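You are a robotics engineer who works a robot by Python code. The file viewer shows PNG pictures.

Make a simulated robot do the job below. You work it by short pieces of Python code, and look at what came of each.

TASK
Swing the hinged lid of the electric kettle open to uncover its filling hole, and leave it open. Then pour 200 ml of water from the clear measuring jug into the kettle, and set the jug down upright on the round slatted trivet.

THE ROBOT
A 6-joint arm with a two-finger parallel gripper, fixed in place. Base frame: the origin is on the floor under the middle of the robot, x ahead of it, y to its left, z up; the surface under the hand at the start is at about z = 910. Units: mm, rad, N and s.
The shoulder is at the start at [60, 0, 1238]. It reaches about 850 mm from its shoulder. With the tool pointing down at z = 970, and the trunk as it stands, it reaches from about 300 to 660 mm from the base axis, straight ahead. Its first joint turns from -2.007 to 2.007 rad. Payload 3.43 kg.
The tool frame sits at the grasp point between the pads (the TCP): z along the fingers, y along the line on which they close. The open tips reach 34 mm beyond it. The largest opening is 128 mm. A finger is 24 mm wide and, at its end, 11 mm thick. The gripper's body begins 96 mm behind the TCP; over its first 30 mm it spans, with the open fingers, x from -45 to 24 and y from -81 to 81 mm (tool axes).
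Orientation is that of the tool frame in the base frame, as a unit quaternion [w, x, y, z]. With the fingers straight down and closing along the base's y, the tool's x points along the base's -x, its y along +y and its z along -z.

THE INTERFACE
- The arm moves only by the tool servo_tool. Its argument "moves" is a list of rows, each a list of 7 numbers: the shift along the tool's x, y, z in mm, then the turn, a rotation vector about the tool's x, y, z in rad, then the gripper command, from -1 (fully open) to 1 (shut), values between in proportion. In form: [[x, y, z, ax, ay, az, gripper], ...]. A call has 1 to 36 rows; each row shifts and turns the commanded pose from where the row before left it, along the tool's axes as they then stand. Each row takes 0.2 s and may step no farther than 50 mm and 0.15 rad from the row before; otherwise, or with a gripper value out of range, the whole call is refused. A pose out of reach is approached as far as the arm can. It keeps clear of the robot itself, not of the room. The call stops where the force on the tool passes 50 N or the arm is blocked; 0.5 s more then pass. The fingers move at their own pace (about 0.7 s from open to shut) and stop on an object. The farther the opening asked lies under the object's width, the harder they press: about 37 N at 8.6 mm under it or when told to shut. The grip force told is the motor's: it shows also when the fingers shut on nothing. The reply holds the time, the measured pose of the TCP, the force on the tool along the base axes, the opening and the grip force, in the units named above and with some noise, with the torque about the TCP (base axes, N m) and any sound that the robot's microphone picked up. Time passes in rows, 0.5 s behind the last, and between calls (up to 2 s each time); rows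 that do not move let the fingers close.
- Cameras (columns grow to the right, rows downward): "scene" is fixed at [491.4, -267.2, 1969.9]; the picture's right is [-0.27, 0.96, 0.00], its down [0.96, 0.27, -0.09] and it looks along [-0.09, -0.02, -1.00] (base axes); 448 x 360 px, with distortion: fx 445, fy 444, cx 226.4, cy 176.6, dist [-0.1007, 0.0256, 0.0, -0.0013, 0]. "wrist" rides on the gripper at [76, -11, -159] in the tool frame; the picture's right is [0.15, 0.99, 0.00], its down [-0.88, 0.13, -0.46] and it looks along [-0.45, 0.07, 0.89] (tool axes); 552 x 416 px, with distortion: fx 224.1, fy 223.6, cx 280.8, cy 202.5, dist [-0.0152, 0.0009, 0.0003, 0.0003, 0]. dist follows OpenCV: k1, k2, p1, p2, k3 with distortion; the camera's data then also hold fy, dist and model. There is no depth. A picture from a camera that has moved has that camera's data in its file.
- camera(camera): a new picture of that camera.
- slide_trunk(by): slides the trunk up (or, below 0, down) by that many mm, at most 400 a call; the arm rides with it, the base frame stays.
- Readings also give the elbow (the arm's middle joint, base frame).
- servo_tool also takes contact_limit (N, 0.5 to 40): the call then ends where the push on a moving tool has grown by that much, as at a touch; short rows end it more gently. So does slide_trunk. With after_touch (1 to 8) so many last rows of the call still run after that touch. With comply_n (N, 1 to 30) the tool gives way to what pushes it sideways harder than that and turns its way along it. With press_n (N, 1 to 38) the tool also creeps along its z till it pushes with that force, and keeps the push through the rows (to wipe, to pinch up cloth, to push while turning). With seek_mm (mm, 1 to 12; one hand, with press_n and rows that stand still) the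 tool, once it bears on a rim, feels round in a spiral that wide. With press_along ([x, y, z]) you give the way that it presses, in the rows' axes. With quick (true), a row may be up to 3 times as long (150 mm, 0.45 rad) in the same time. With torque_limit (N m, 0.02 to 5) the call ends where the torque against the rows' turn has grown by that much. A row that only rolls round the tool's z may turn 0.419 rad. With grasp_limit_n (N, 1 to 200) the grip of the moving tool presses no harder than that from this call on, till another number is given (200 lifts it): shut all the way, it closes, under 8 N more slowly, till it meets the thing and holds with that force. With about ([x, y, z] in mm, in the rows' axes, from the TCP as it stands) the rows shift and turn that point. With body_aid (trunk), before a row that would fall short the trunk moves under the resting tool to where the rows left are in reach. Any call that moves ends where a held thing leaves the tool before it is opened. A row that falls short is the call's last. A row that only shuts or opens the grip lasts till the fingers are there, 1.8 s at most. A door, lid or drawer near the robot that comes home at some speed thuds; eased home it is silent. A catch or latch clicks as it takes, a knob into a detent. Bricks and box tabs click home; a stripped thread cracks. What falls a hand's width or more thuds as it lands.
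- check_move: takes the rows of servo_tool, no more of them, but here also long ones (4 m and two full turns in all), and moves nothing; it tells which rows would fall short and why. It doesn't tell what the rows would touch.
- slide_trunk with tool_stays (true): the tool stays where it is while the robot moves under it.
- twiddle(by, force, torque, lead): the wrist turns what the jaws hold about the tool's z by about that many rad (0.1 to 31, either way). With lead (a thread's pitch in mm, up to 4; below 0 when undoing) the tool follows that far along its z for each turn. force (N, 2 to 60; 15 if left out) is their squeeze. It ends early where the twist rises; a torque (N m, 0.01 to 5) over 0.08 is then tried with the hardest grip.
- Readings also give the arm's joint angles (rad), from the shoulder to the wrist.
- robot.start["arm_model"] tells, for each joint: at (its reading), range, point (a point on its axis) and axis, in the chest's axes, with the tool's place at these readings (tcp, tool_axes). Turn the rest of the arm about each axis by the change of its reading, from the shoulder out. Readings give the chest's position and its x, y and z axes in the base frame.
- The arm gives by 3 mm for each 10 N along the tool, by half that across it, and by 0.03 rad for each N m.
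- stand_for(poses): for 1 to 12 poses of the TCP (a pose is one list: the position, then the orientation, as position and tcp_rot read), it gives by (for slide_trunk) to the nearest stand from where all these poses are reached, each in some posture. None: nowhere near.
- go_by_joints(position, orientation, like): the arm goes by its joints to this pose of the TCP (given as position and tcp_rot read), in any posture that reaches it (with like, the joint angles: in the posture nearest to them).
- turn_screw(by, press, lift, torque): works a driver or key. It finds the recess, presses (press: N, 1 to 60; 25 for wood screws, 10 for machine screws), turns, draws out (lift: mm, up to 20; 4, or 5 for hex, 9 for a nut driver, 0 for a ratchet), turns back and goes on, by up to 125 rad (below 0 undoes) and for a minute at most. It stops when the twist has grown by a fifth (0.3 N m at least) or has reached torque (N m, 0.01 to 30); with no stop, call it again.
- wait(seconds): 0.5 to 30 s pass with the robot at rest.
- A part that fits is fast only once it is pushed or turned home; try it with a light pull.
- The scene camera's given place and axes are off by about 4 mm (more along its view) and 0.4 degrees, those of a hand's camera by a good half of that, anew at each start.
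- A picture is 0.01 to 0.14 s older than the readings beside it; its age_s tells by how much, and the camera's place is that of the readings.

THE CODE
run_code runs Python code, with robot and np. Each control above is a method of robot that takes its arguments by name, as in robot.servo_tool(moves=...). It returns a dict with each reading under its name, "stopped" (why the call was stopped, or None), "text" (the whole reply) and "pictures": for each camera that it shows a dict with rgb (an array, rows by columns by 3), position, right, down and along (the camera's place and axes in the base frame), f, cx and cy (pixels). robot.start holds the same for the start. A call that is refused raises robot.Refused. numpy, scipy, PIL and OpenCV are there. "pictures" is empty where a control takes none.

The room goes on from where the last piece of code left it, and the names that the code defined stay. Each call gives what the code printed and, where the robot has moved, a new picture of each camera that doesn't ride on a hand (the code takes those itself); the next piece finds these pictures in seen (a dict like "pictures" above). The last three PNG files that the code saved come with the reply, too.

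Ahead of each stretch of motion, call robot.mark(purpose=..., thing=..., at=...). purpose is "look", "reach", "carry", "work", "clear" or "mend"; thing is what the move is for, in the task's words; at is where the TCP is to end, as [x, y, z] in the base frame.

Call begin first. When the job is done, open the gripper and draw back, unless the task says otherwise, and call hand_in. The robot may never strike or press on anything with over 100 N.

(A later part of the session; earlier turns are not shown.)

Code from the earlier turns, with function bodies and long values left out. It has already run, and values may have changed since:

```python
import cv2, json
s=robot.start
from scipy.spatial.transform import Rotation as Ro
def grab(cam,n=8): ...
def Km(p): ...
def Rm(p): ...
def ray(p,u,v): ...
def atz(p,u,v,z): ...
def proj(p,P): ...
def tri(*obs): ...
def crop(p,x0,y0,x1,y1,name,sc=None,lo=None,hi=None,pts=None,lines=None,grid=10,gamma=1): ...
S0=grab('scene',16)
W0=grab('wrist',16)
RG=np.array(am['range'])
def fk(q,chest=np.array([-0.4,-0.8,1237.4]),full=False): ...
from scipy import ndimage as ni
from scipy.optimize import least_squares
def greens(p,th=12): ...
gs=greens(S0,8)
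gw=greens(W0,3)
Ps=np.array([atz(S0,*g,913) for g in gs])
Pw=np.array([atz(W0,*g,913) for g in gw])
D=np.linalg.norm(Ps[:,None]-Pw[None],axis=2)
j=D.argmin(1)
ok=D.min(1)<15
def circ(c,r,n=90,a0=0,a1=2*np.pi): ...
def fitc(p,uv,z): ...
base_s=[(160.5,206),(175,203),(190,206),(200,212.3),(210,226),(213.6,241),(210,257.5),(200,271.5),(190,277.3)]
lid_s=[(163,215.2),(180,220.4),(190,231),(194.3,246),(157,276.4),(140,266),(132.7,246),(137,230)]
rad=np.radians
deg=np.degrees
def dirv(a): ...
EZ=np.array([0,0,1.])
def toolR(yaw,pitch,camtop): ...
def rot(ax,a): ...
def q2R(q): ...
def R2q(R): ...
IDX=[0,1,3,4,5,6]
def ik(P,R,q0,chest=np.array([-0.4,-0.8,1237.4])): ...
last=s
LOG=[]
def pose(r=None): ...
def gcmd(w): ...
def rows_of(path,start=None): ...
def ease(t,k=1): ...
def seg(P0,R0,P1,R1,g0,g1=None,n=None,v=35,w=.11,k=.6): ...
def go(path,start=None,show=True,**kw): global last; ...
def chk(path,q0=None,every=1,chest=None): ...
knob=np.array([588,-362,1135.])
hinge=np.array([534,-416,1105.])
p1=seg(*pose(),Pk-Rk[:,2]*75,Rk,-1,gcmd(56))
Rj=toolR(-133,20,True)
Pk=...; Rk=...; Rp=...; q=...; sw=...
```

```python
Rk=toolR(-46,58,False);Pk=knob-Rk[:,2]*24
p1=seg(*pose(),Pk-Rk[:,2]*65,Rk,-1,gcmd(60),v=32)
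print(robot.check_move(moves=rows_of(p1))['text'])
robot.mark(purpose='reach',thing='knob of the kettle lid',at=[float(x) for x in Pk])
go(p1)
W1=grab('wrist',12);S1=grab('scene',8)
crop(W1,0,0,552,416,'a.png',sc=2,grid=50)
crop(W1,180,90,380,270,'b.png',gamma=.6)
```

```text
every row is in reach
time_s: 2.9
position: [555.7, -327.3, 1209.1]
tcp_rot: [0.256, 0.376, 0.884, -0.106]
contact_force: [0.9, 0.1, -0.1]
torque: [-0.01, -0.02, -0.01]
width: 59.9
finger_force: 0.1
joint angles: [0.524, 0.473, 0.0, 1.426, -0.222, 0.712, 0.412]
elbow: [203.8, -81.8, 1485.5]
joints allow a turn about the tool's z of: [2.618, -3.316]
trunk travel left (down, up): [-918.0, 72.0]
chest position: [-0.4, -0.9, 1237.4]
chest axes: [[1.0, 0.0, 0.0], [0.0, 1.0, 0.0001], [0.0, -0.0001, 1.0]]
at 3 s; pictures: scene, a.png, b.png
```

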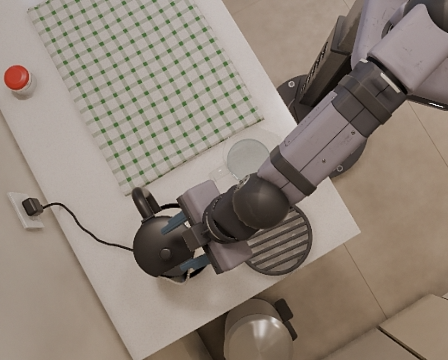

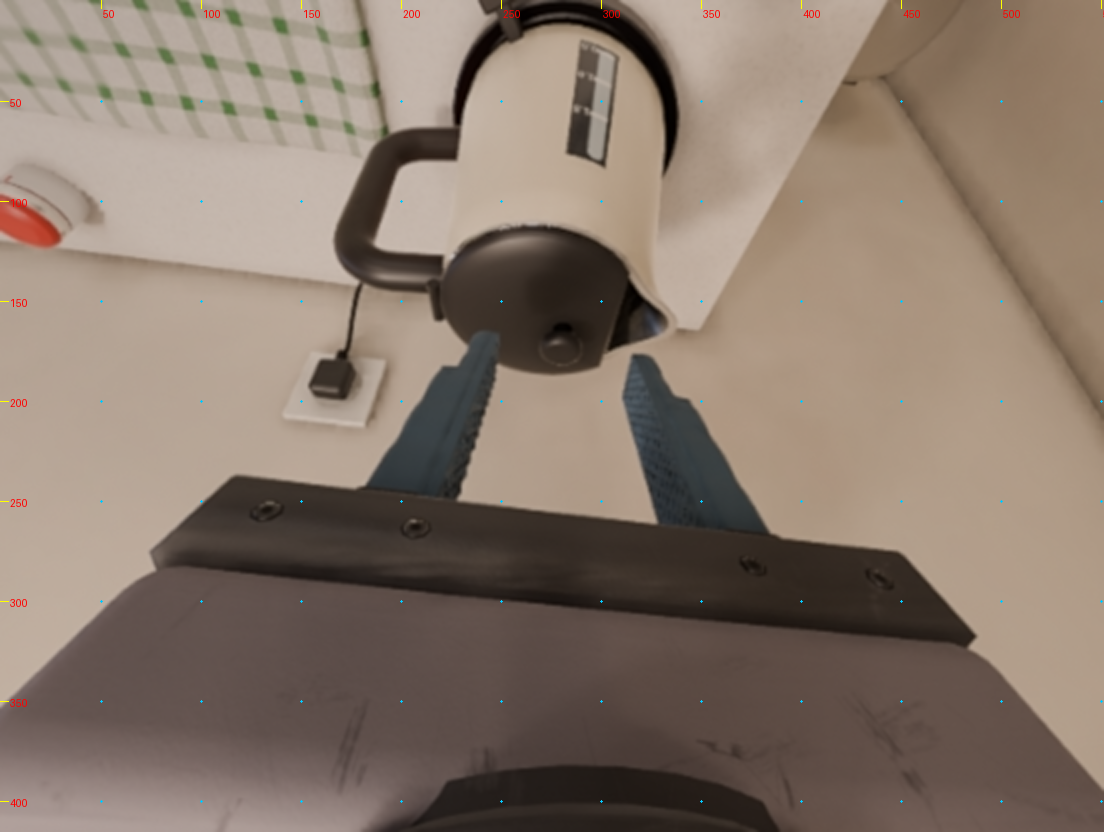

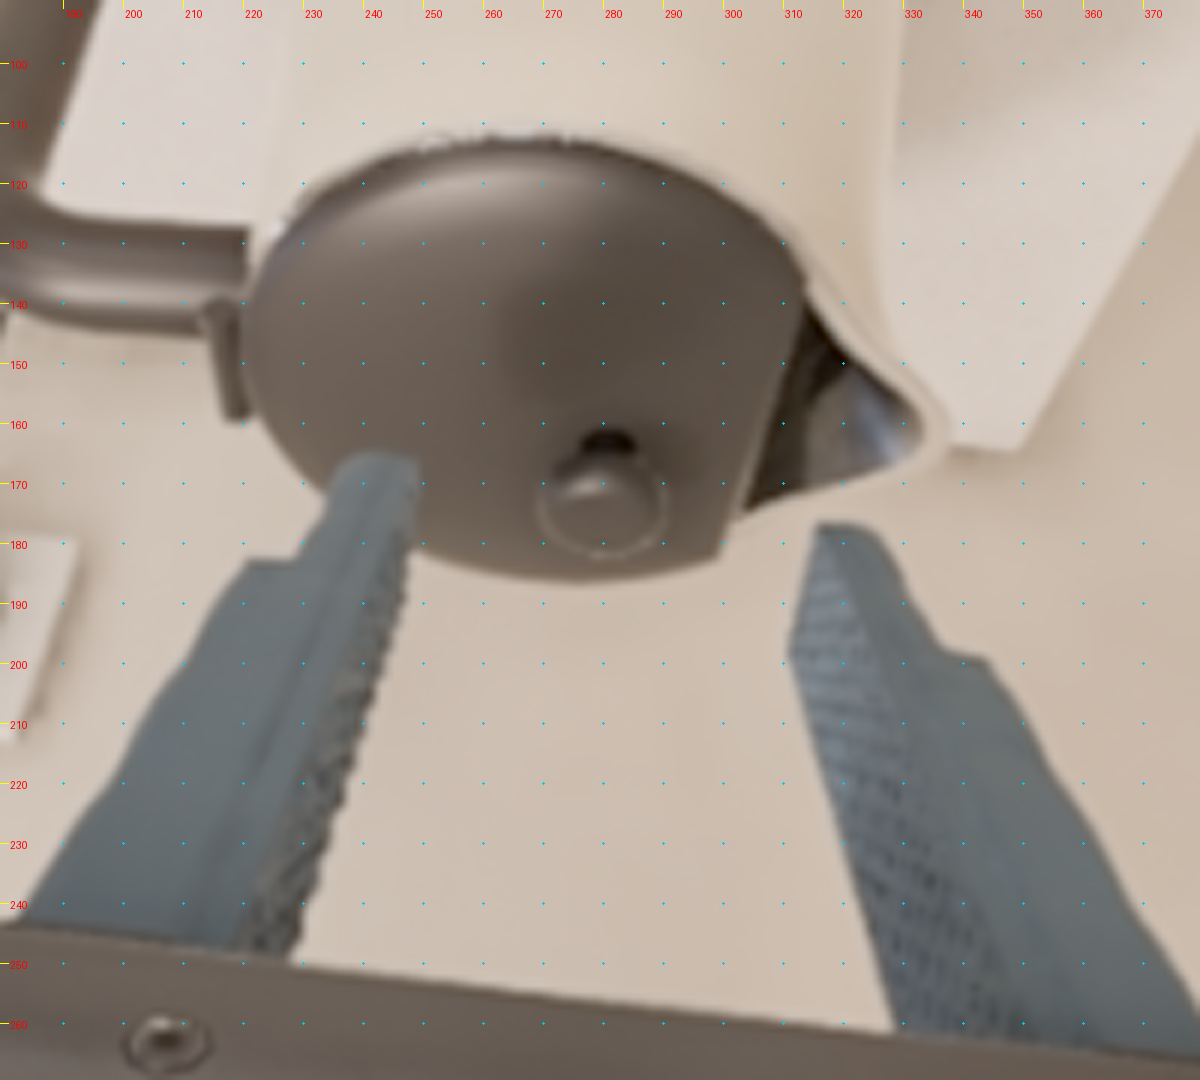

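```python
def corr(p,x):
    q=dict(p);R=Rm(p); U,_,Vt=np.linalg.svd(R);R=U@Vt
    q['position']=np.array(p['position'])+R.T@x[:3]
    R2=Ro.from_rotvec(x[3:6]).as_matrix().T@R
    q['right'],q['down'],q['along']=R2;return q
tracks=[]  # list of (obs list, kind)
g1=greens(W1,3);P1=np.array([atz(W1,*g,913) for g in g1])
D1=np.linalg.norm(Ps[:,None]-P1[None],axis=2)
for i in range(len(gs)):
    o=[('s',S0,*gs[i])]
    if ok[i]: o.append(('w',W0,*gw[j[i]]))
    if D1[i].min()<15: o.append(('w',W1,*g1[D1[i].argmin()]))
    if len(o)>1: tracks.append((o,'cloth'))
print(len(tracks),(D1.min(1)<15).sum())
tracks.append(([('s',S0,360,231.3),('w',W0,338.5,163.5)],'table'))
tracks.append(([('s',S0,273.7,236.5),('w',W0,273.5,174)],''))
tracks.append(([('s',S0,165,253.7),('w',W1,279.8,173.5)],''))
tracks.append(([('s',S0,183,283.5),('w',W0,201.5,238),('w',W1,337,162)],''))
tracks.append(([('s',S0,147.7,218.2),('w',W1,217.5,149.5)],''))
def ba(tracks,x0=None):
    def f(x):
        cache={};res=[]
        for o,kind in tracks:
            ob=[]
            for c,p,u,v in o:
                if id(p) not in cache: cache[id(p)]=corr(p,x[:6] if c=='s' else x[6:12])
                ob.append((cache[id(p)],u,v))
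            A=np.zeros((3,3));b=np.zeros(3)
            X,_=tri(*ob)
            for p,u,v in ob:
                d=ray(p,u,v);M=(np.eye(3)-np.outer(d,d))*(p['f']/np.linalg.norm(X-p['position']))**2;A+=M;b+=M@p['position']
            X=np.linalg.solve(A,b)
            wgt=1/1.2 if kind=='cloth' else 1/.6
            for p,u,v in ob: res+=list((proj(p,X)[0]-[u,v])*wgt)
            if kind=='cloth': res.append((X[2]-x[12]-3)/8)
            if kind=='table': res.append((X[2]-x[12])/5)
        res+=list(x[:3]/[3,3,6])+list(x[3:6]/rad(.3))+list(x[6:9]/1.6)+list(x[9:12]/rad(.2))+[(x[12]-910)/4]
        return np.array(res)
    r=least_squares(f,np.r_[np.zeros(12),910] if x0 is None else x0,x_scale=np.r_[[1]*3,[.002]*3,[1]*3,[.002]*3,1],max_nfev=8)
    print('rms',np.sqrt(np.mean(r.fun**2)),r.x[:3],deg(r.x[3:6]),r.x[6:9],deg(r.x[9:12]),r.x[12]);return r.x
XC=ba(tracks)
cs=lambda p:corr(p,XC[:6]);cw=lambda p:corr(p,XC[6:12])
for n,a,b in[('knob',(165,253.7),(279.8,173.5)),('hinge',(147.7,218.2),(217.5,149.5)),('h1',(153.8,214.8),(215.8,141)),('h2',(141.3,221.7),(219,158)),('spout',(183,283.5),(337,162)),('lidA',(192.5,255.5),(313.5,138)),('lidB',(157,276),(299.5,182))]:
    print(n,tri((cs(S0),*a),(cw(W1),*b)),tri((S0,*a),(W1,*b))[0])
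P,R=pose()
tips=[P+R@np.array([x,y,34]) for x in(-12,12) for y in(-30,30,-41,41)]
crop(W1,225,145,335,215,'a.png',gamma=.55,pts=proj(cw(W1),tips))
crop(W1,265,10,325,95,'b.png')
```

```text
100 20
rms 0.16972626837944146 [-0.24  0.72  2.71] [ 0.02 -0.31  0.4 ] [-0.91 -0.01 -0.18] [ 0.    0.1  -0.16] 913.8391530238848
knob (array([ 587.28, -362.85, 1148.8 ]), [array([-0. , -0.1]), array([0.1, 0. ])]) [ 585.22 -358.26 1152.42]
hinge (array([ 534.6 , -415.01, 1125.91]), [array([0. , 0.1]), array([-0.2, -0.1])]) [ 533.29 -409.7  1129.97]
h1 (array([ 525.25, -405.61, 1126.03]), [array([0., 0.]), array([-0.1, -0. ])]) [ 523.98 -400.29 1130.36]
h2 (array([ 544.28, -424.76, 1126.5 ]), [array([0. , 0.2]), array([-0.3, -0.1])]) [ 542.94 -419.46 1130.28]
spout (array([ 636.35, -317.69, 1118.19]), [array([0.3, 0.3]), array([-0.7,  0.1])]) [ 633.87 -313.64 1122.11]
lidA (array([ 579.18, -314.44, 1129.83]), [array([-0., -0.]), array([ 0., -0.])]) [ 576.74 -310.2  1134.84]
lidB (array([ 633.38, -368.66, 1129.51]), [array([-0.1, -0.2]), array([0.3, 0. ])]) [ 631.1  -364.11 1133.  ]
at 3 s; pictures: a.png, b.png
```

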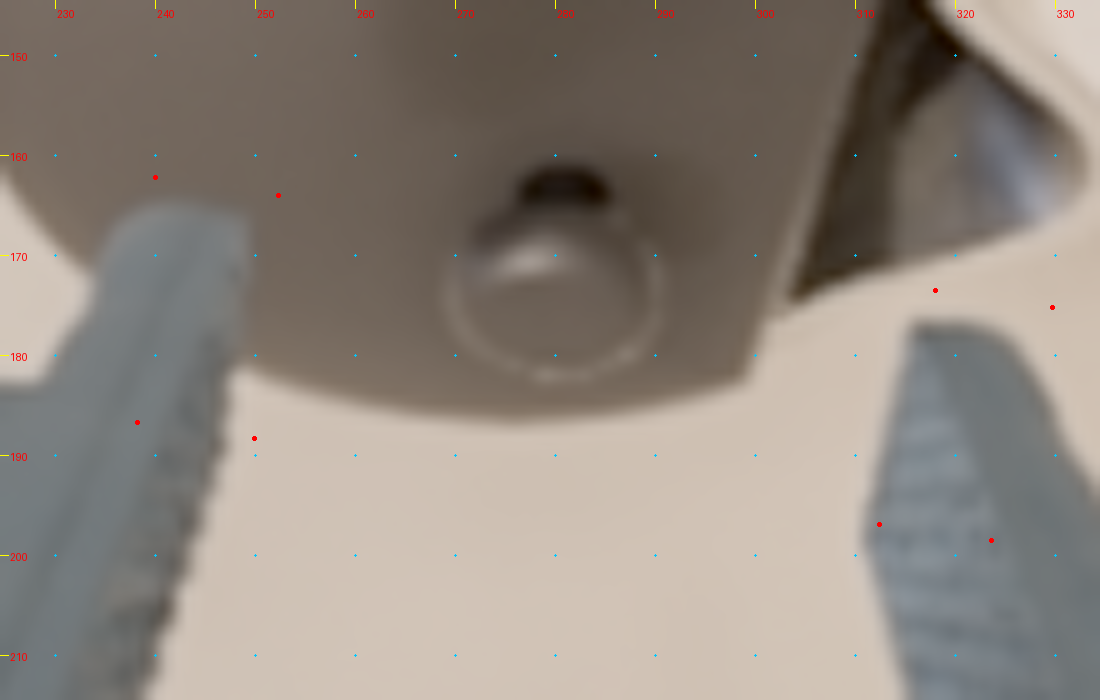

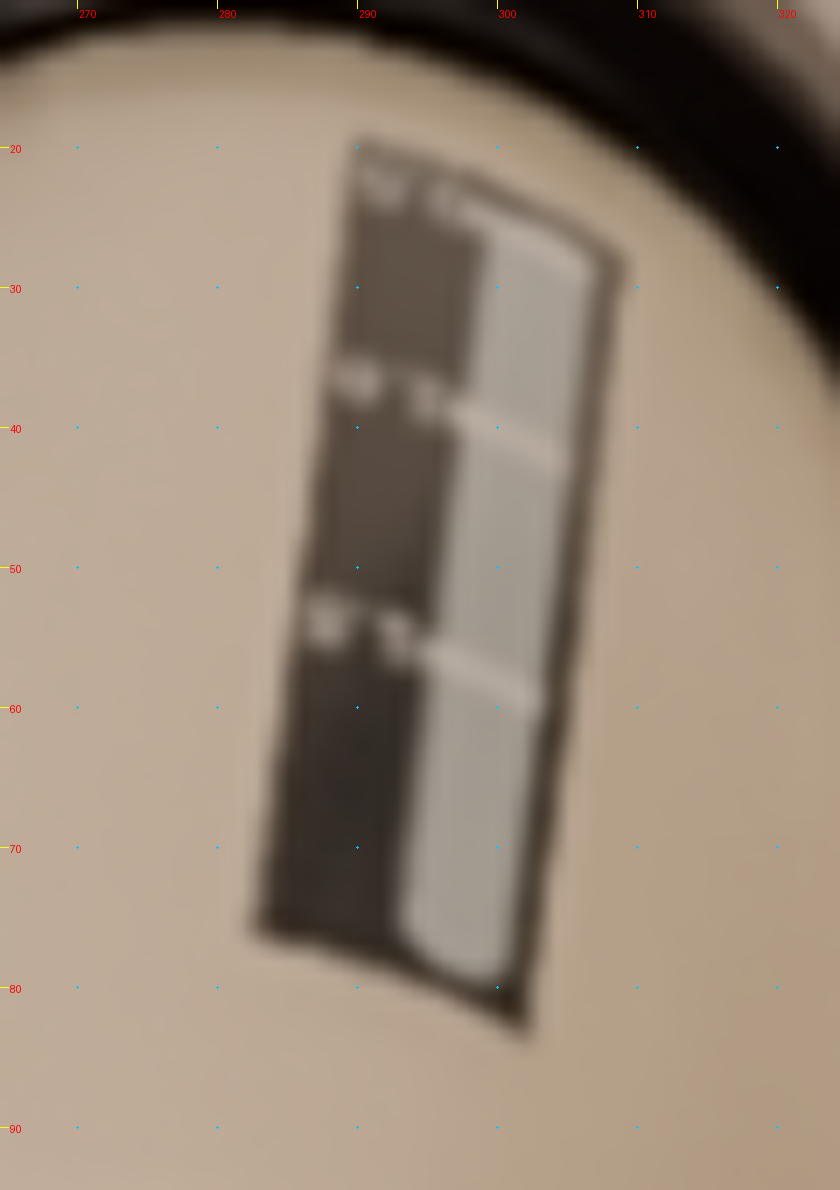

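```python
P1_,R1_=pose()
extra=[(W1,P1_+R1_@np.array([0,0,34.]),(280.7,181.8),(.5,1.2))]
print(proj(W1,extra[0][1]),proj(cw(W1),extra[0][1]))
def ba(tracks,x0=None):
    def f(x):
        cache={};res=[]
        for o,kind in tracks:
            ob=[]
            for c,p,u,v in o:
                if id(p) not in cache: cache[id(p)]=corr(p,x[:6] if c=='s' else x[6:12])
                ob.append((cache[id(p)],u,v))
            A=np.zeros((3,3));b=np.zeros(3)
            X,_=tri(*ob)
            for p,u,v in ob:
                d=ray(p,u,v);M=(np.eye(3)-np.outer(d,d))*(p['f']/np.linalg.norm(X-p['position']))**2;A+=M;b+=M@p['position']
            X=np.linalg.solve(A,b)
            wgt=1/1.0 if kind=='cloth' else 1/.6
            for p,u,v in ob: res+=list((proj(p,X)[0]-[u,v])*wgt)
            if kind=='cloth': res.append((X[2]-x[12]-4)/10)
            if kind=='table': res.append((X[2]-x[12])/5)
        for p,X,uv,sg in extra: res+=list((proj(corr(p,x[6:12]),X)[0]-uv)/sg)
        res+=list(x[:3]/[3,3,6])+list(x[3:6]/rad(.3))+list(x[6:9]/2)+list(x[9:12]/rad(.22))+[(x[12]-910)/4]
        return np.array(res)
    r=least_squares(f,np.r_[np.zeros(12),910] if x0 is None else x0,x_scale=np.r_[[1]*3,[.002]*3,[1]*3,[.002]*3,1],max_nfev=8)
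    print('rms',np.sqrt(np.mean(r.fun**2)),r.x[:3],deg(r.x[3:6]),r.x[6:9],deg(r.x[9:12]),r.x[12]);return r.x
XC=ba(tracks,XC)
print(proj(cw(W1),extra[0][1]))
K={}
for n,a,b in[('knob',(165,253.7),(279.8,173.5)),('hinge',(147.7,218.2),(217.5,149.5)),('h1',(153.8,214.8),(215.8,141)),('h2',(141.3,221.7),(219,158)),('spout',(183,283.5),(337,162)),('lidA',(192.5,255.5),(313.5,138)),('lidB',(157,276),(299.5,182))]:
    K[n],e=tri((cs(S0),*a),(cw(W1),*b));print(n,K[n],e)
# stem foot
for z in(1130,1134,1138,1142): print(z,proj(cw(W1),[*(K['knob'][:2]-5*dirv(-45)[:2]),z]))
print(fitc(cs(S0),lid_s,1123))
print('knob dia',np.linalg.norm(atz(cw(W1),268.7,172,K['knob'][2])-atz(cw(W1),290.7,175,K['knob'][2])))
```

```text
[[282.82 181.04]] [[283.45 181.09]]
rms 0.1745931224855434 [0.66 1.39 0.54] [ 0.01 -0.26  0.3 ] [ 1.35 -0.55 -1.32] [-0.09  0.12 -0.29] 912.81576355909
[[281.   181.43]]
knob [ 588.35 -361.03 1148.5 ] [array([0., 0.]), array([-0., -0.])]
hinge [ 535.58 -413.43 1125.65] [array([0. , 0.1]), array([-0.2, -0.1])]
h1 [ 526.19 -404.04 1125.72] [array([0. , 0.1]), array([-0.1, -0. ])]
h2 [ 545.3  -423.18 1126.28] [array([0.1, 0.2]), array([-0.4, -0.1])]
spout [ 637.45 -315.63 1117.8 ] [array([0.4, 0.3]), array([-0.8,  0.1])]
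lidA [ 580.14 -312.48 1129.4 ] [array([0., 0.]), array([-0.1,  0. ])]
lidB [ 634.55 -366.75 1129.25] [array([-0.1, -0.1]), array([0.2, 0. ])]
1130 [[281.55 158.02]]
1134 [[281.28 160.68]]
1138 [[281.01 163.38]]
1142 [[280.73 166.13]]
(array([ 578.31, -371.08,   58.29]), np.float64(0.5277847073076103))
knob dia 24.75174943084734
at 3 s; pictures: none, as the robot has not moved
```

```python
knob=K['knob'];hinge=K['hinge'];HA=dirv(-45)
Rk=toolR(-45,58,False);Pk=knob-Rk@np.array([3,0,26.])
robot.mark(purpose='reach',thing='knob of the kettle lid',at=[float(x) for x in Pk])
go(seg(*pose(),Pk,Rk,gcmd(60),gcmd(44),n=4),contact_limit=5)
if not last['stopped']:
    last=robot.servo_tool(moves=[[0,0,0,0,0,0,1]]*3,grasp_limit_n=22);print(last['text'])
W2=grab('wrist',6)
crop(W2,180,90,380,270,'b.png',gamma=.6)
```

```text
time_s: 5.4
position: [580.3, -352.1, 1172.0]
tcp_rot: [0.251, 0.369, 0.889, -0.105]
contact_force: [0.9, -0.1, -0.5]
torque: [0.0, -0.04, 0.01]
width: 44.1
finger_force: 0.0
joint angles: [0.545, 0.627, 0.0, 1.295, -0.204, 0.691, 0.368]
elbow: [231.3, -106.3, 1457.7]
joints allow a turn about the tool's z of: [2.618, -3.316]
trunk travel left (down, up): [-918.0, 72.0]
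chest position: [-0.2, -1.0, 1237.4]
chest axes: [[1.0, 0.0, -0.0002], [0.0, 1.0, 0.0002], [0.0002, -0.0002, 1.0]]
time_s: 6.9
position: [580.3, -352.1, 1172.2]
tcp_rot: [0.252, 0.368, 0.889, -0.106]
contact_force: [0.1, 0.4, 0.4]
mean force: [0.11, 0.02, -0.04]
torque: [-0.02, -0.01, -0.05]
width: 23.0
finger_force: 21.0
joint angles: [0.546, 0.627, 0.0, 1.295, -0.199, 0.689, 0.358]
elbow: [231.3, -106.3, 1457.7]
joints allow a turn about the tool's z of: [2.618, -3.316]
trunk travel left (down, up): [-918.0, 72.0]
chest position: [-0.4, -0.8, 1237.4]
chest axes: [[1.0, 0.0, 0.0], [0.0, 1.0, 0.0], [0.0, 0.0, 1.0]]
at 7 s; pictures: scene, b.png
```

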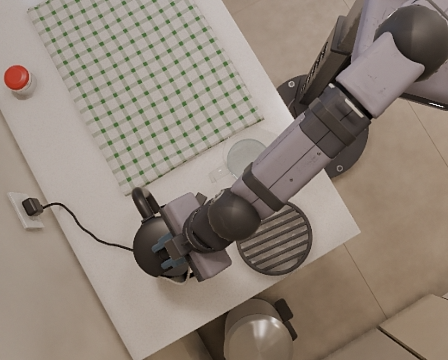

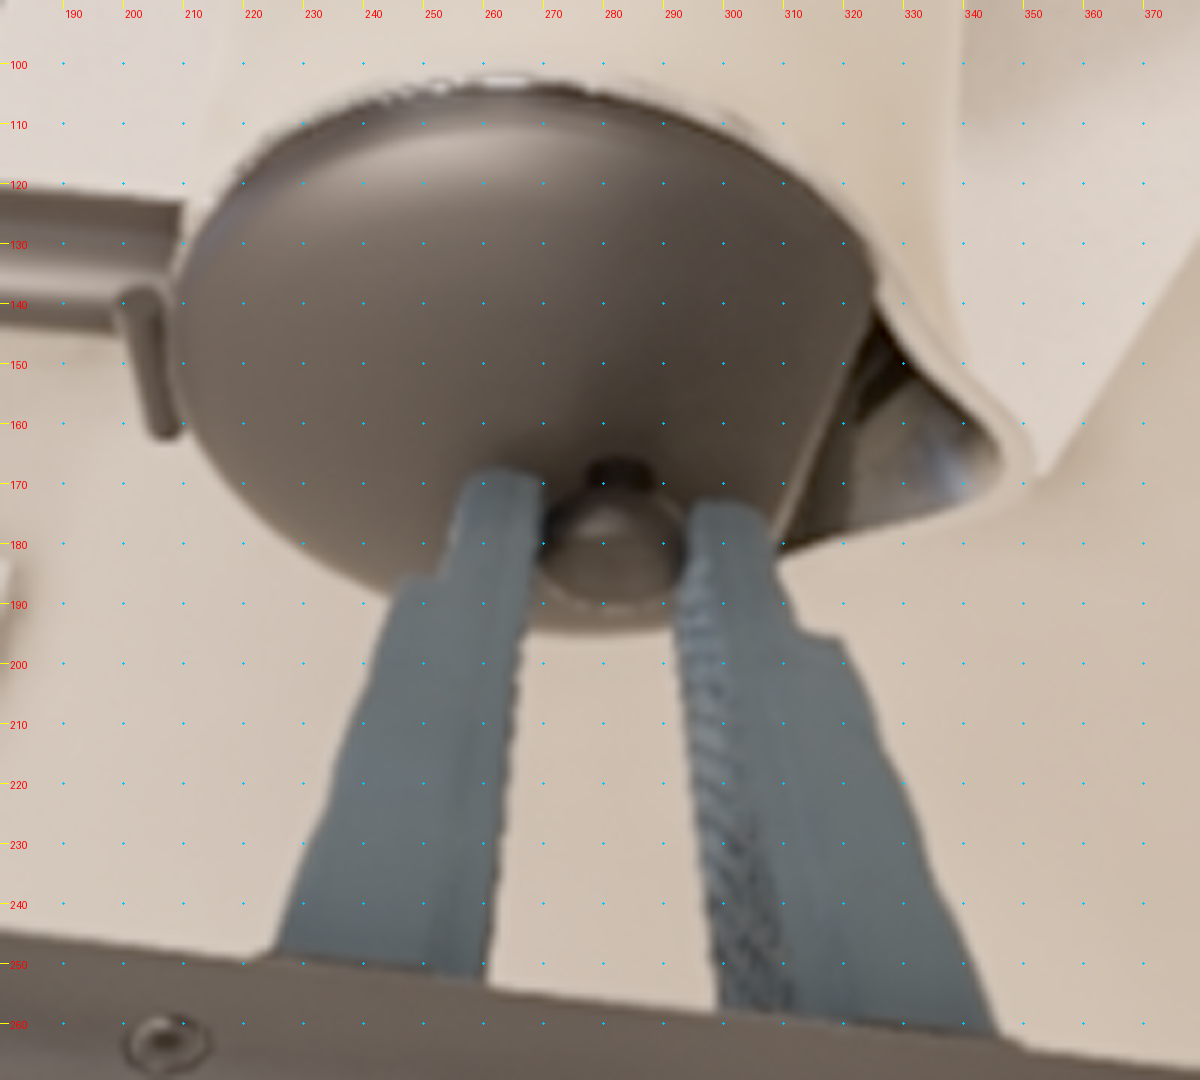

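```python
Pg,Rg=pose()
print(tri((cs(S0),147.7,218.2),(cw(W1),217.5,149.5),(cw(W2),204.8,150.5)))
def lidpose(a,g=1): return (hinge+rot(HA,a)@(Pg-hinge),rot(HA,a)@Rg,g)
robot.mark(purpose='work',thing='hinged lid of the kettle',at=[float(x) for x in lidpose(100)[0]])
go([lidpose(a) for a in [1.5,4]+list(np.arange(7,50,3.))],contact_limit=7)
W3=grab('wrist',6)
crop(W3,120,40,400,290,'b.png',gamma=.6,grid=20)
```

```text
(array([ 536.37, -413.39, 1124.3 ]), [array([0.1, 0.5]), array([ 0.6, -0.5]), array([-1.9,  0.2])])
time_s: 10.8
position: [536.5, -394.6, 1211.4]
tcp_rot: [0.382, 0.437, 0.768, 0.27]
contact_force: [-1.0, -0.4, -4.1]
torque: [-0.13, -0.03, 0.16]
width: 23.0
finger_force: 20.4
joint angles: [0.995, 0.649, 0.0, 1.367, 1.134, 0.944, -0.592]
elbow: [172.6, -173.9, 1454.0]
joints allow a turn about the tool's z of: [3.491, -2.269]
trunk travel left (down, up): [-918.0, 72.0]
chest position: [-0.2, -0.9, 1237.3]
chest axes: [[1.0, 0.0, -0.0002], [0.0, 1.0, 0.0001], [0.0002, -0.0001, 1.0]]
at 11 s; pictures: scene, b.png
```

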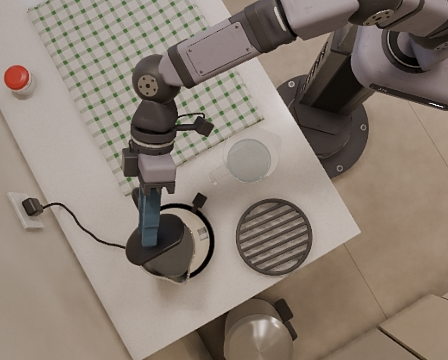

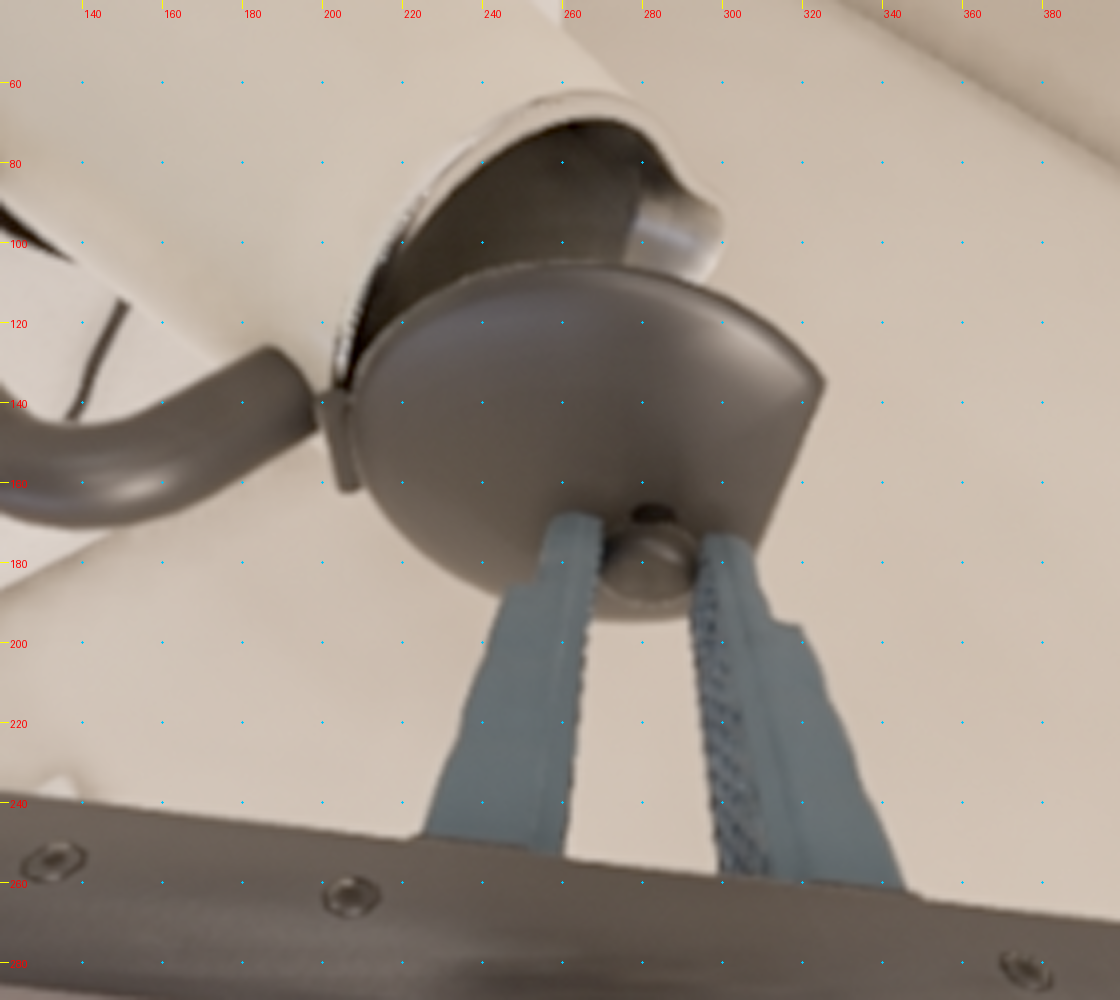

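```python
hinge=K['hinge']+1.2*dirv(45)-1.2*EZ
def lidang(): return deg(Ro.from_matrix(pose()[1]@Rg.T).as_rotvec()@HA)
print(lidang())
go([lidpose(a) for a in list(np.arange(52,86,3.))],contact_limit=5)
print(lidang())
W4=grab('wrist',6)
crop(W4,100,10,380,270,'b.png',gamma=.6,grid=20)
```

```text
48.66507988045194
time_s: 13.7
position: [498.7, -433.4, 1203.1]
tcp_rot: [0.435, 0.443, 0.585, 0.521]
contact_force: [2.1, 1.6, -1.8]
torque: [-0.09, 0.11, 0.04]
width: 23.0
finger_force: 20.9
joint angles: [1.19, 0.969, 0.0, 1.244, 1.6, 1.403, -0.686]
elbow: [156.8, -244.3, 1378.2]
joints allow a turn about the tool's z of: [3.665, -2.269]
trunk travel left (down, up): [-918.0, 72.0]
chest position: [-0.1, -0.6, 1237.4]
chest axes: [[1.0, 0.0, -0.0003], [0.0, 1.0, -0.0002], [0.0003, 0.0002, 1.0]]
84.9414182786516
at 14 s; pictures: scene, b.png
```

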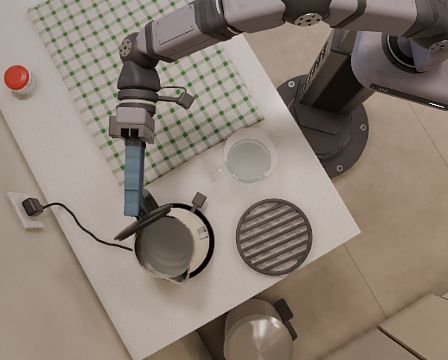

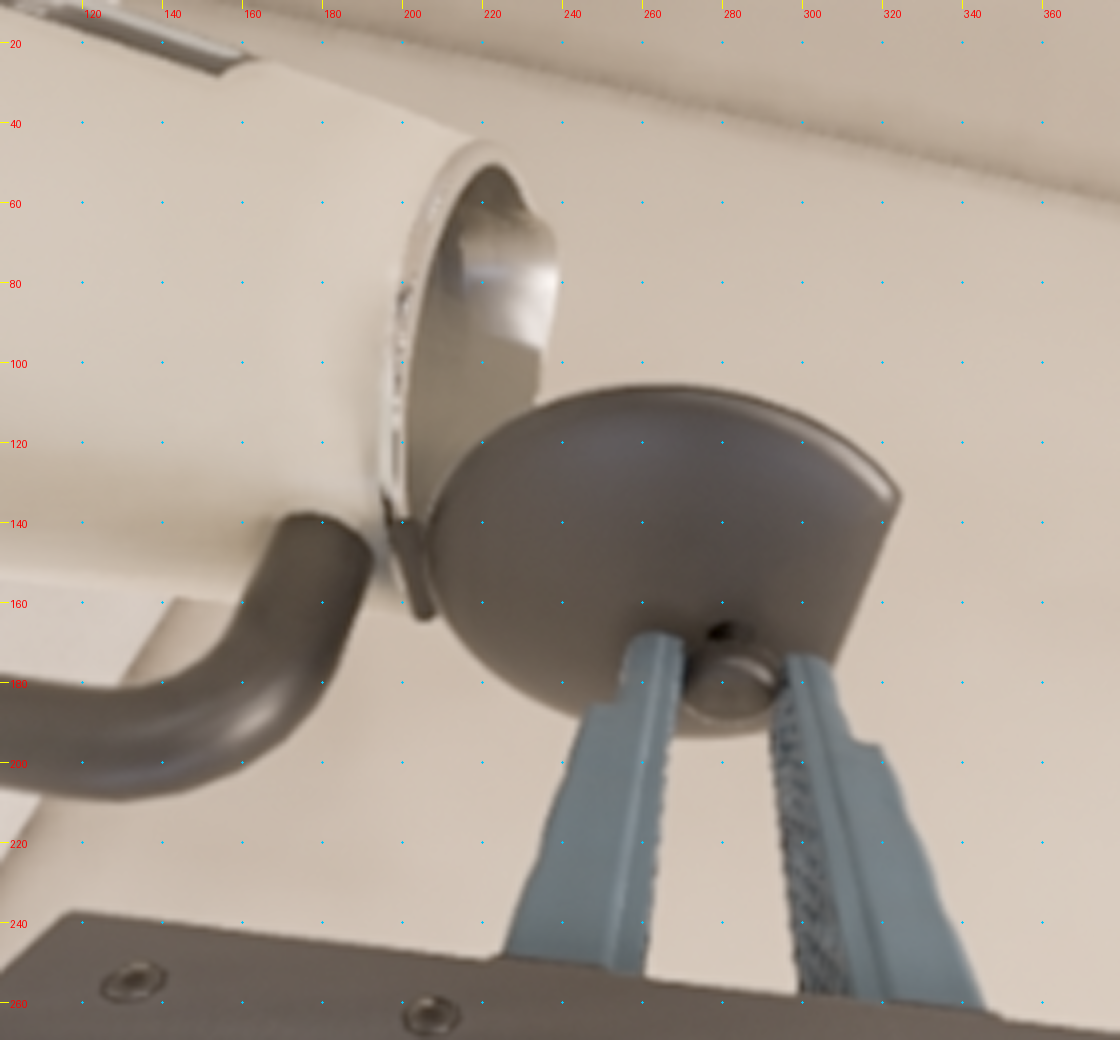

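```python
S4=grab('scene',12)
kc=np.array([578.6,-370.8,1121.])
crop(S4,105,180,225,292,'a.png',gamma=.55,lines=[proj(cs(S4),circ(kc,58))],pts=base_s+[(183,283.5),(198,191.5),(206.8,197)])
crop(W4,0,0,340,270,'b.png',gamma=.7,grid=20,lines=[proj(cw(W4),circ(kc,58))],pts=proj(cw(W4),[K['spout'],K['h1'],K['h2']]+[hinge+rot(HA,a)@(K['lidA']-hinge) for a in(75,80,85)]))
crop(W3,0,0,340,270,'c.png',gamma=.7,grid=20,lines=[proj(cw(W3),circ(kc,58))],pts=proj(cw(W3),[K['spout'],K['h1'],K['h2']]+[hinge+rot(HA,a)@(K['lidA']-hinge) for a in(44,49,54)]))
```

```text
at 14 s; pictures: a.png, b.png, c.png
```

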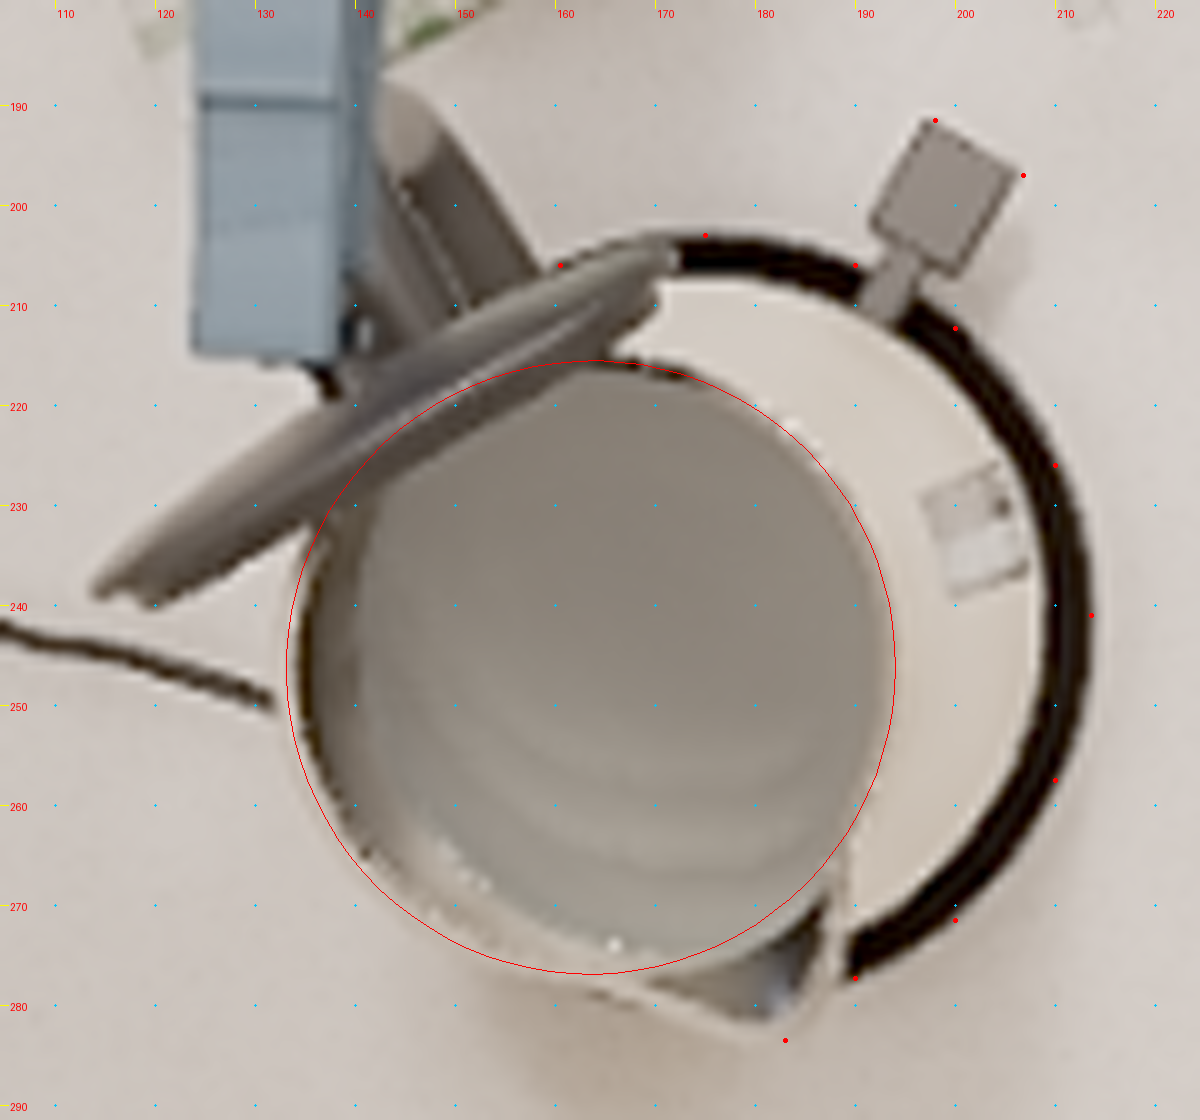

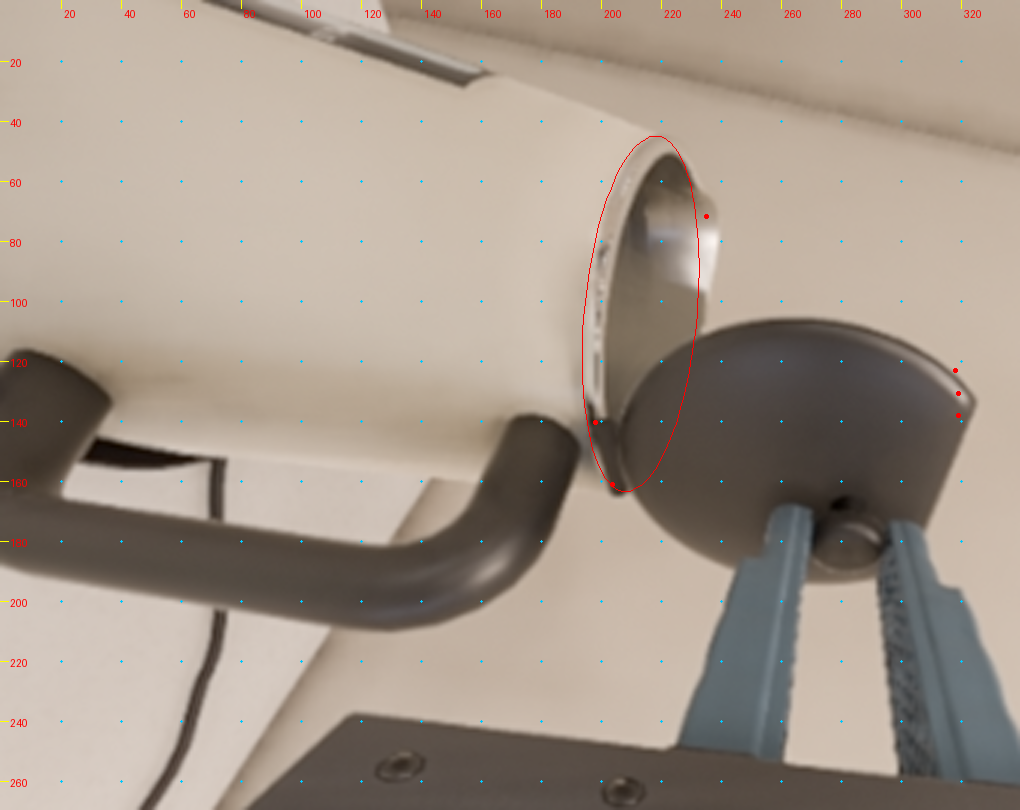

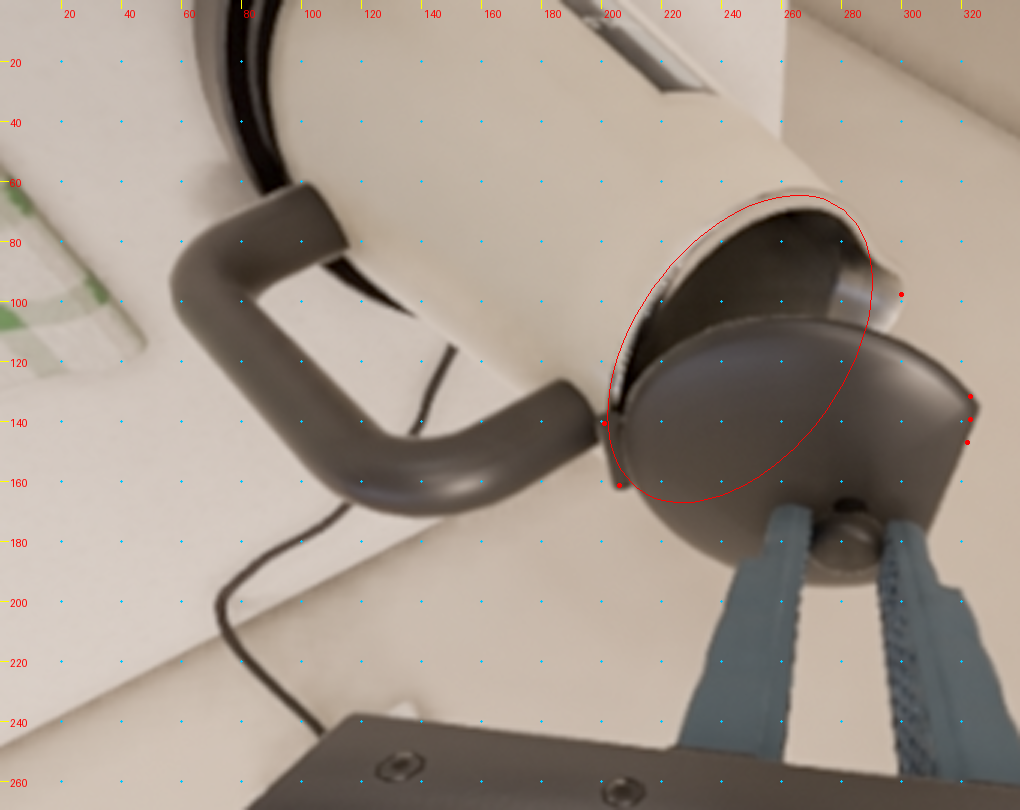

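```python
last=robot.wait(seconds=1.5);print(last['text']);print(last.keys())
def hm(r):
    F=np.array(r.get('mean force',r['contact_force']));M=np.array(r['torque'])+np.cross((np.array(r['position'])-hinge)/1000,F)
    return M@HA
print(hm(last))
```

```text
time_s: 15.2
position: [498.7, -433.3, 1203.1]
tcp_rot: [0.435, 0.443, 0.585, 0.521]
contact_force: [2.4, 1.2, 1.2]
mean force: [1.91, 1.05, 0.03]
torque: [-0.06, 0.01, -0.01]
width: 23.0
finger_force: 20.3
joint angles: [1.19, 0.969, 0.0, 1.246, 1.6, 1.401, -0.688]
elbow: [156.8, -244.3, 1378.2]
trunk travel left (down, up): [-918.0, 72.0]
chest position: [-0.1, -0.5, 1237.4]
chest axes: [[1.0, 0.0, -0.0003], [0.0, 1.0, -0.0003], [0.0003, 0.0003, 1.0]]
dict_keys(['stopped', 'text', 'time_s', 'position', 'tcp_rot', 'contact_force', 'mean force', 'torque', 'width', 'finger_force', 'joint angles', 'elbow', 'trunk travel left (down, up)', 'chest position', 'chest axes', 'pictures'])
-0.21535902242118107
at 15 s; pictures: scene
```

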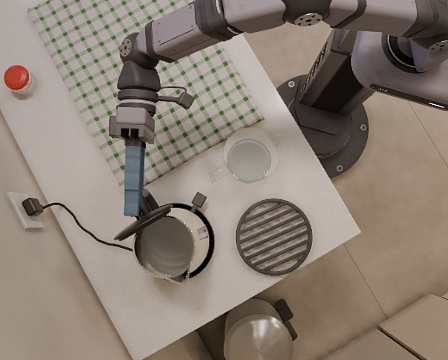

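```python
go([lidpose(a) for a in (86,87,88,88,88,88)],contact_limit=3)
print(lidang(),hm(last))
W5=grab('wrist',8);S5=grab('scene',12)
def shift(pa,pb,x0,y0,x1,y1):
    a=pa['rgbf'].mean(2).astype(np.float32);b=pb['rgbf'].mean(2).astype(np.float32)
    M=np.array([[1,0,x0],[0,1,y0]],np.float32)
    cc,M=cv2.findTransformECC(a[y0:y1,x0:x1].copy(),b,M,cv2.MOTION_TRANSLATION,(3,100,1e-5),None,1)
    return np.array([M[0,2]-x0,M[1,2]-y0]),round(cc,3)
for n,b in dict(switch=(188,187,210,206),gauge=(194,223,208,243),spout=(170,277,188,288),base=(211,225,220,258),triv=(235,195,315,280)).items():
    print(n,shift(S0,S4,*b),shift(S4,S5,*b))
print('lid',shift(S4,S5,108,225,130,241))
crop(S5,105,180,225,292,'a.png',gamma=.55,lines=[proj(cs(S4),circ(kc,58))],pts=base_s+[(183,283.5),(198,191.5),(206.8,197)])
crop(W5,0,0,340,270,'b.png',gamma=.7,grid=20,lines=[proj(cw(W5),circ(kc,58))],pts=proj(cw(W5),[K['spout'],K['h1'],K['h2']]+[hinge+rot(HA,a)@(K['lidA']-hinge) for a in(75,80,85)]))
```

```text
time_s: 16.3
position: [499.3, -434.3, 1203.6]
tcp_rot: [0.436, 0.442, 0.577, 0.531]
contact_force: [0.5, 2.7, 0.0]
torque: [0.02, -0.11, 0.03]
width: 23.0
finger_force: 20.1
joint angles: [1.192, 0.986, 0.0, 1.234, 1.616, 1.419, -0.682]
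elbow: [160.1, -247.4, 1375.0]
joints allow a turn about the tool's z of: [3.665, -2.269]
trunk travel left (down, up): [-918.0, 72.0]
chest position: [-0.2, -0.4, 1237.3]
chest axes: [[1.0, 0.0, -0.0002], [0.0, 1.0, -0.0004], [0.0002, 0.0004, 1.0]]
stopped in row 3: the force on the tool changed by as much as was asked; the commanded pose now lies on the row's line, as far along as the tool got
86.41301120865081 -0.08717693589398759
switch (array([-0.54, -0.37], dtype=float32), 0.99) (array([-0.05, -0.06], dtype=float32), 0.998)
gauge (array([-0.55, -0.46], dtype=float32), 0.964) (array([ 0.01, -0.01], dtype=float32), 0.994)
spout (array([-0.02, -0.21], dtype=float32), 0.914) (array([-0.05,  0.19], dtype=float32), 0.988)
base (array([-0.03,  0.03], dtype=float32), 0.999) (array([-0.02, -0.06], dtype=float32), 1.0)
triv (array([-0.05,  0.07], dtype=float32), 0.986) (array([-0.,  0.], dtype=float32), 1.0)
lid (array([0.09, 0.21], dtype=float32), 0.994)
at 16 s; pictures: scene, a.png, b.png
```

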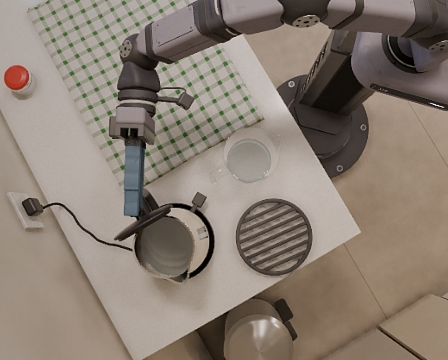

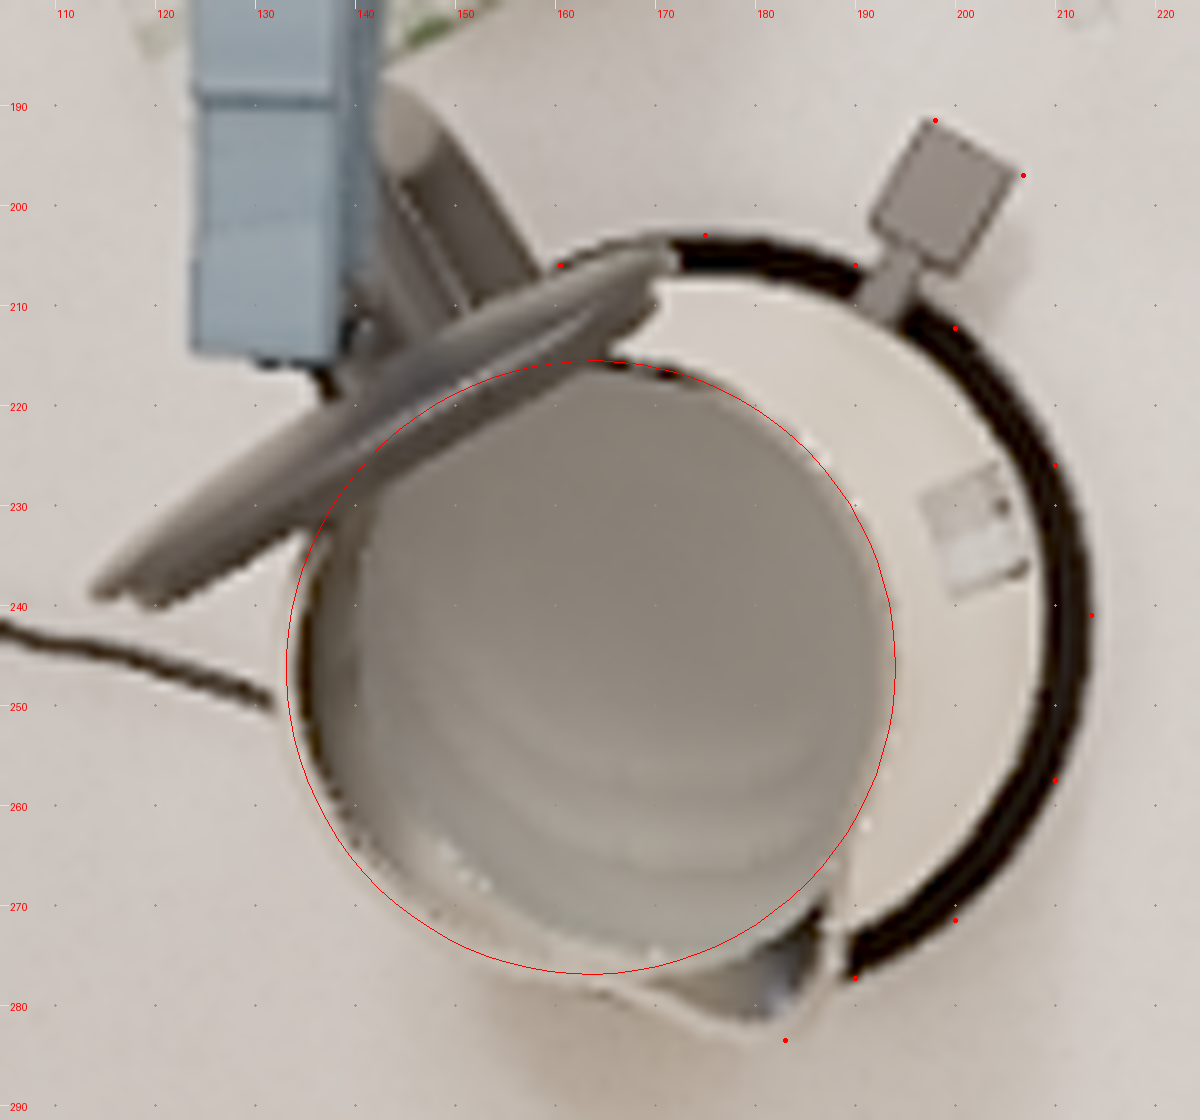

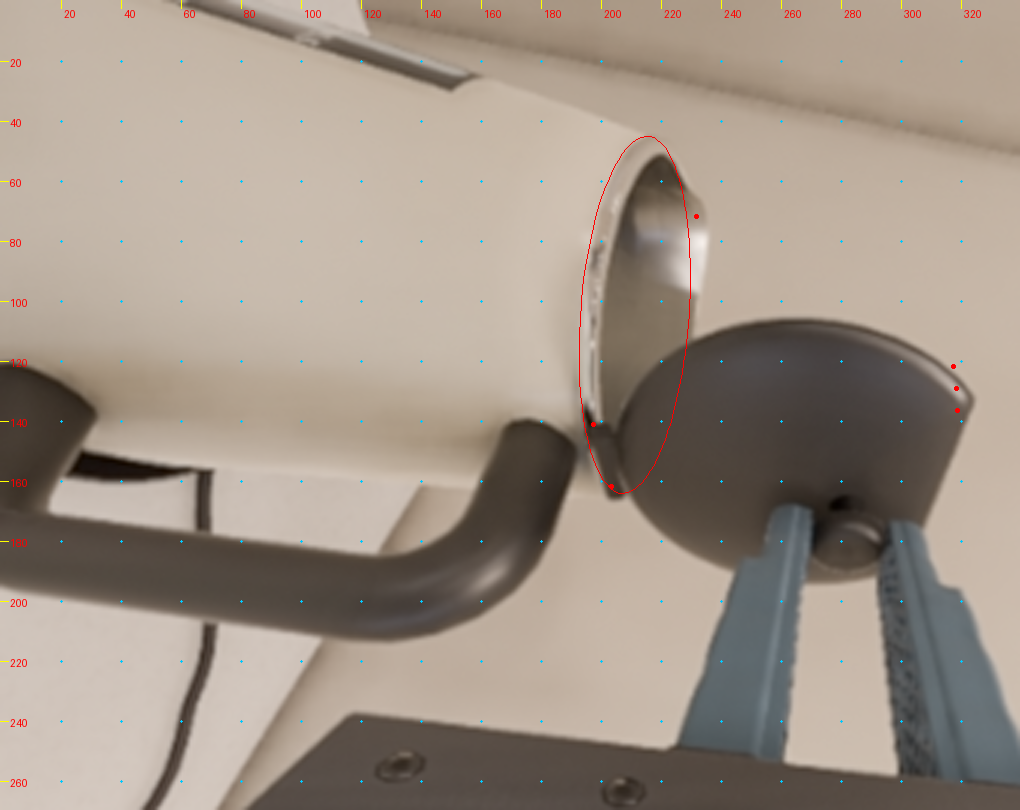

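```python
print(lidpose(86.4)[0],lidpose(85)[0])
P,R=pose()
robot.mark(purpose='clear',thing='hinged lid of the kettle',at=[float(x) for x in P-45*R[:,2]])
last=robot.servo_tool(moves=[[0,0,0,0,0,0,gcmd(36)],[0,0,-4,0,0,0,gcmd(38)],[0,0,-16,0,0,0,gcmd(44)],[0,0,-25,0,0,0,gcmd(56)]],grasp_limit_n=200);print(last['text'])
W6=grab('wrist',8);S6=grab('scene',16)
crop(W6,0,0,552,300,'b.png',gamma=.7,grid=20,lines=[proj(cw(W6),circ(kc,58))],pts=proj(cw(W6),[K['spout'],K['h1'],K['h2']]+[hinge+rot(HA,a)@(K['lidA']-hinge) for a in(75,80,85)]))
crop(S6,200,118,292,195,'a.png',lo=130,hi=215)
```

```text
[ 497.7  -434.7  1201.09] [ 499.03 -433.37 1202.12]
time_s: 17.8
position: [457.2, -445.2, 1203.1]
tcp_rot: [0.435, 0.442, 0.573, 0.537]
contact_force: [0.8, -0.7, 0.4]
torque: [-0.02, 0.0, 0.03]
width: 55.9
finger_force: 0.1
joint angles: [1.278, 0.976, 0.0, 1.264, 1.573, 1.492, -0.689]
elbow: [138.1, -254.4, 1373.0]
joints allow a turn about the tool's z of: [3.665, -2.269]
trunk travel left (down, up): [-918.0, 72.0]
chest position: [-0.2, -0.8, 1237.4]
chest axes: [[1.0, 0.0, -0.0002], [0.0, 1.0, 0.0], [0.0002, 0.0, 1.0]]
at 18 s; pictures: scene, b.png, a.png
```

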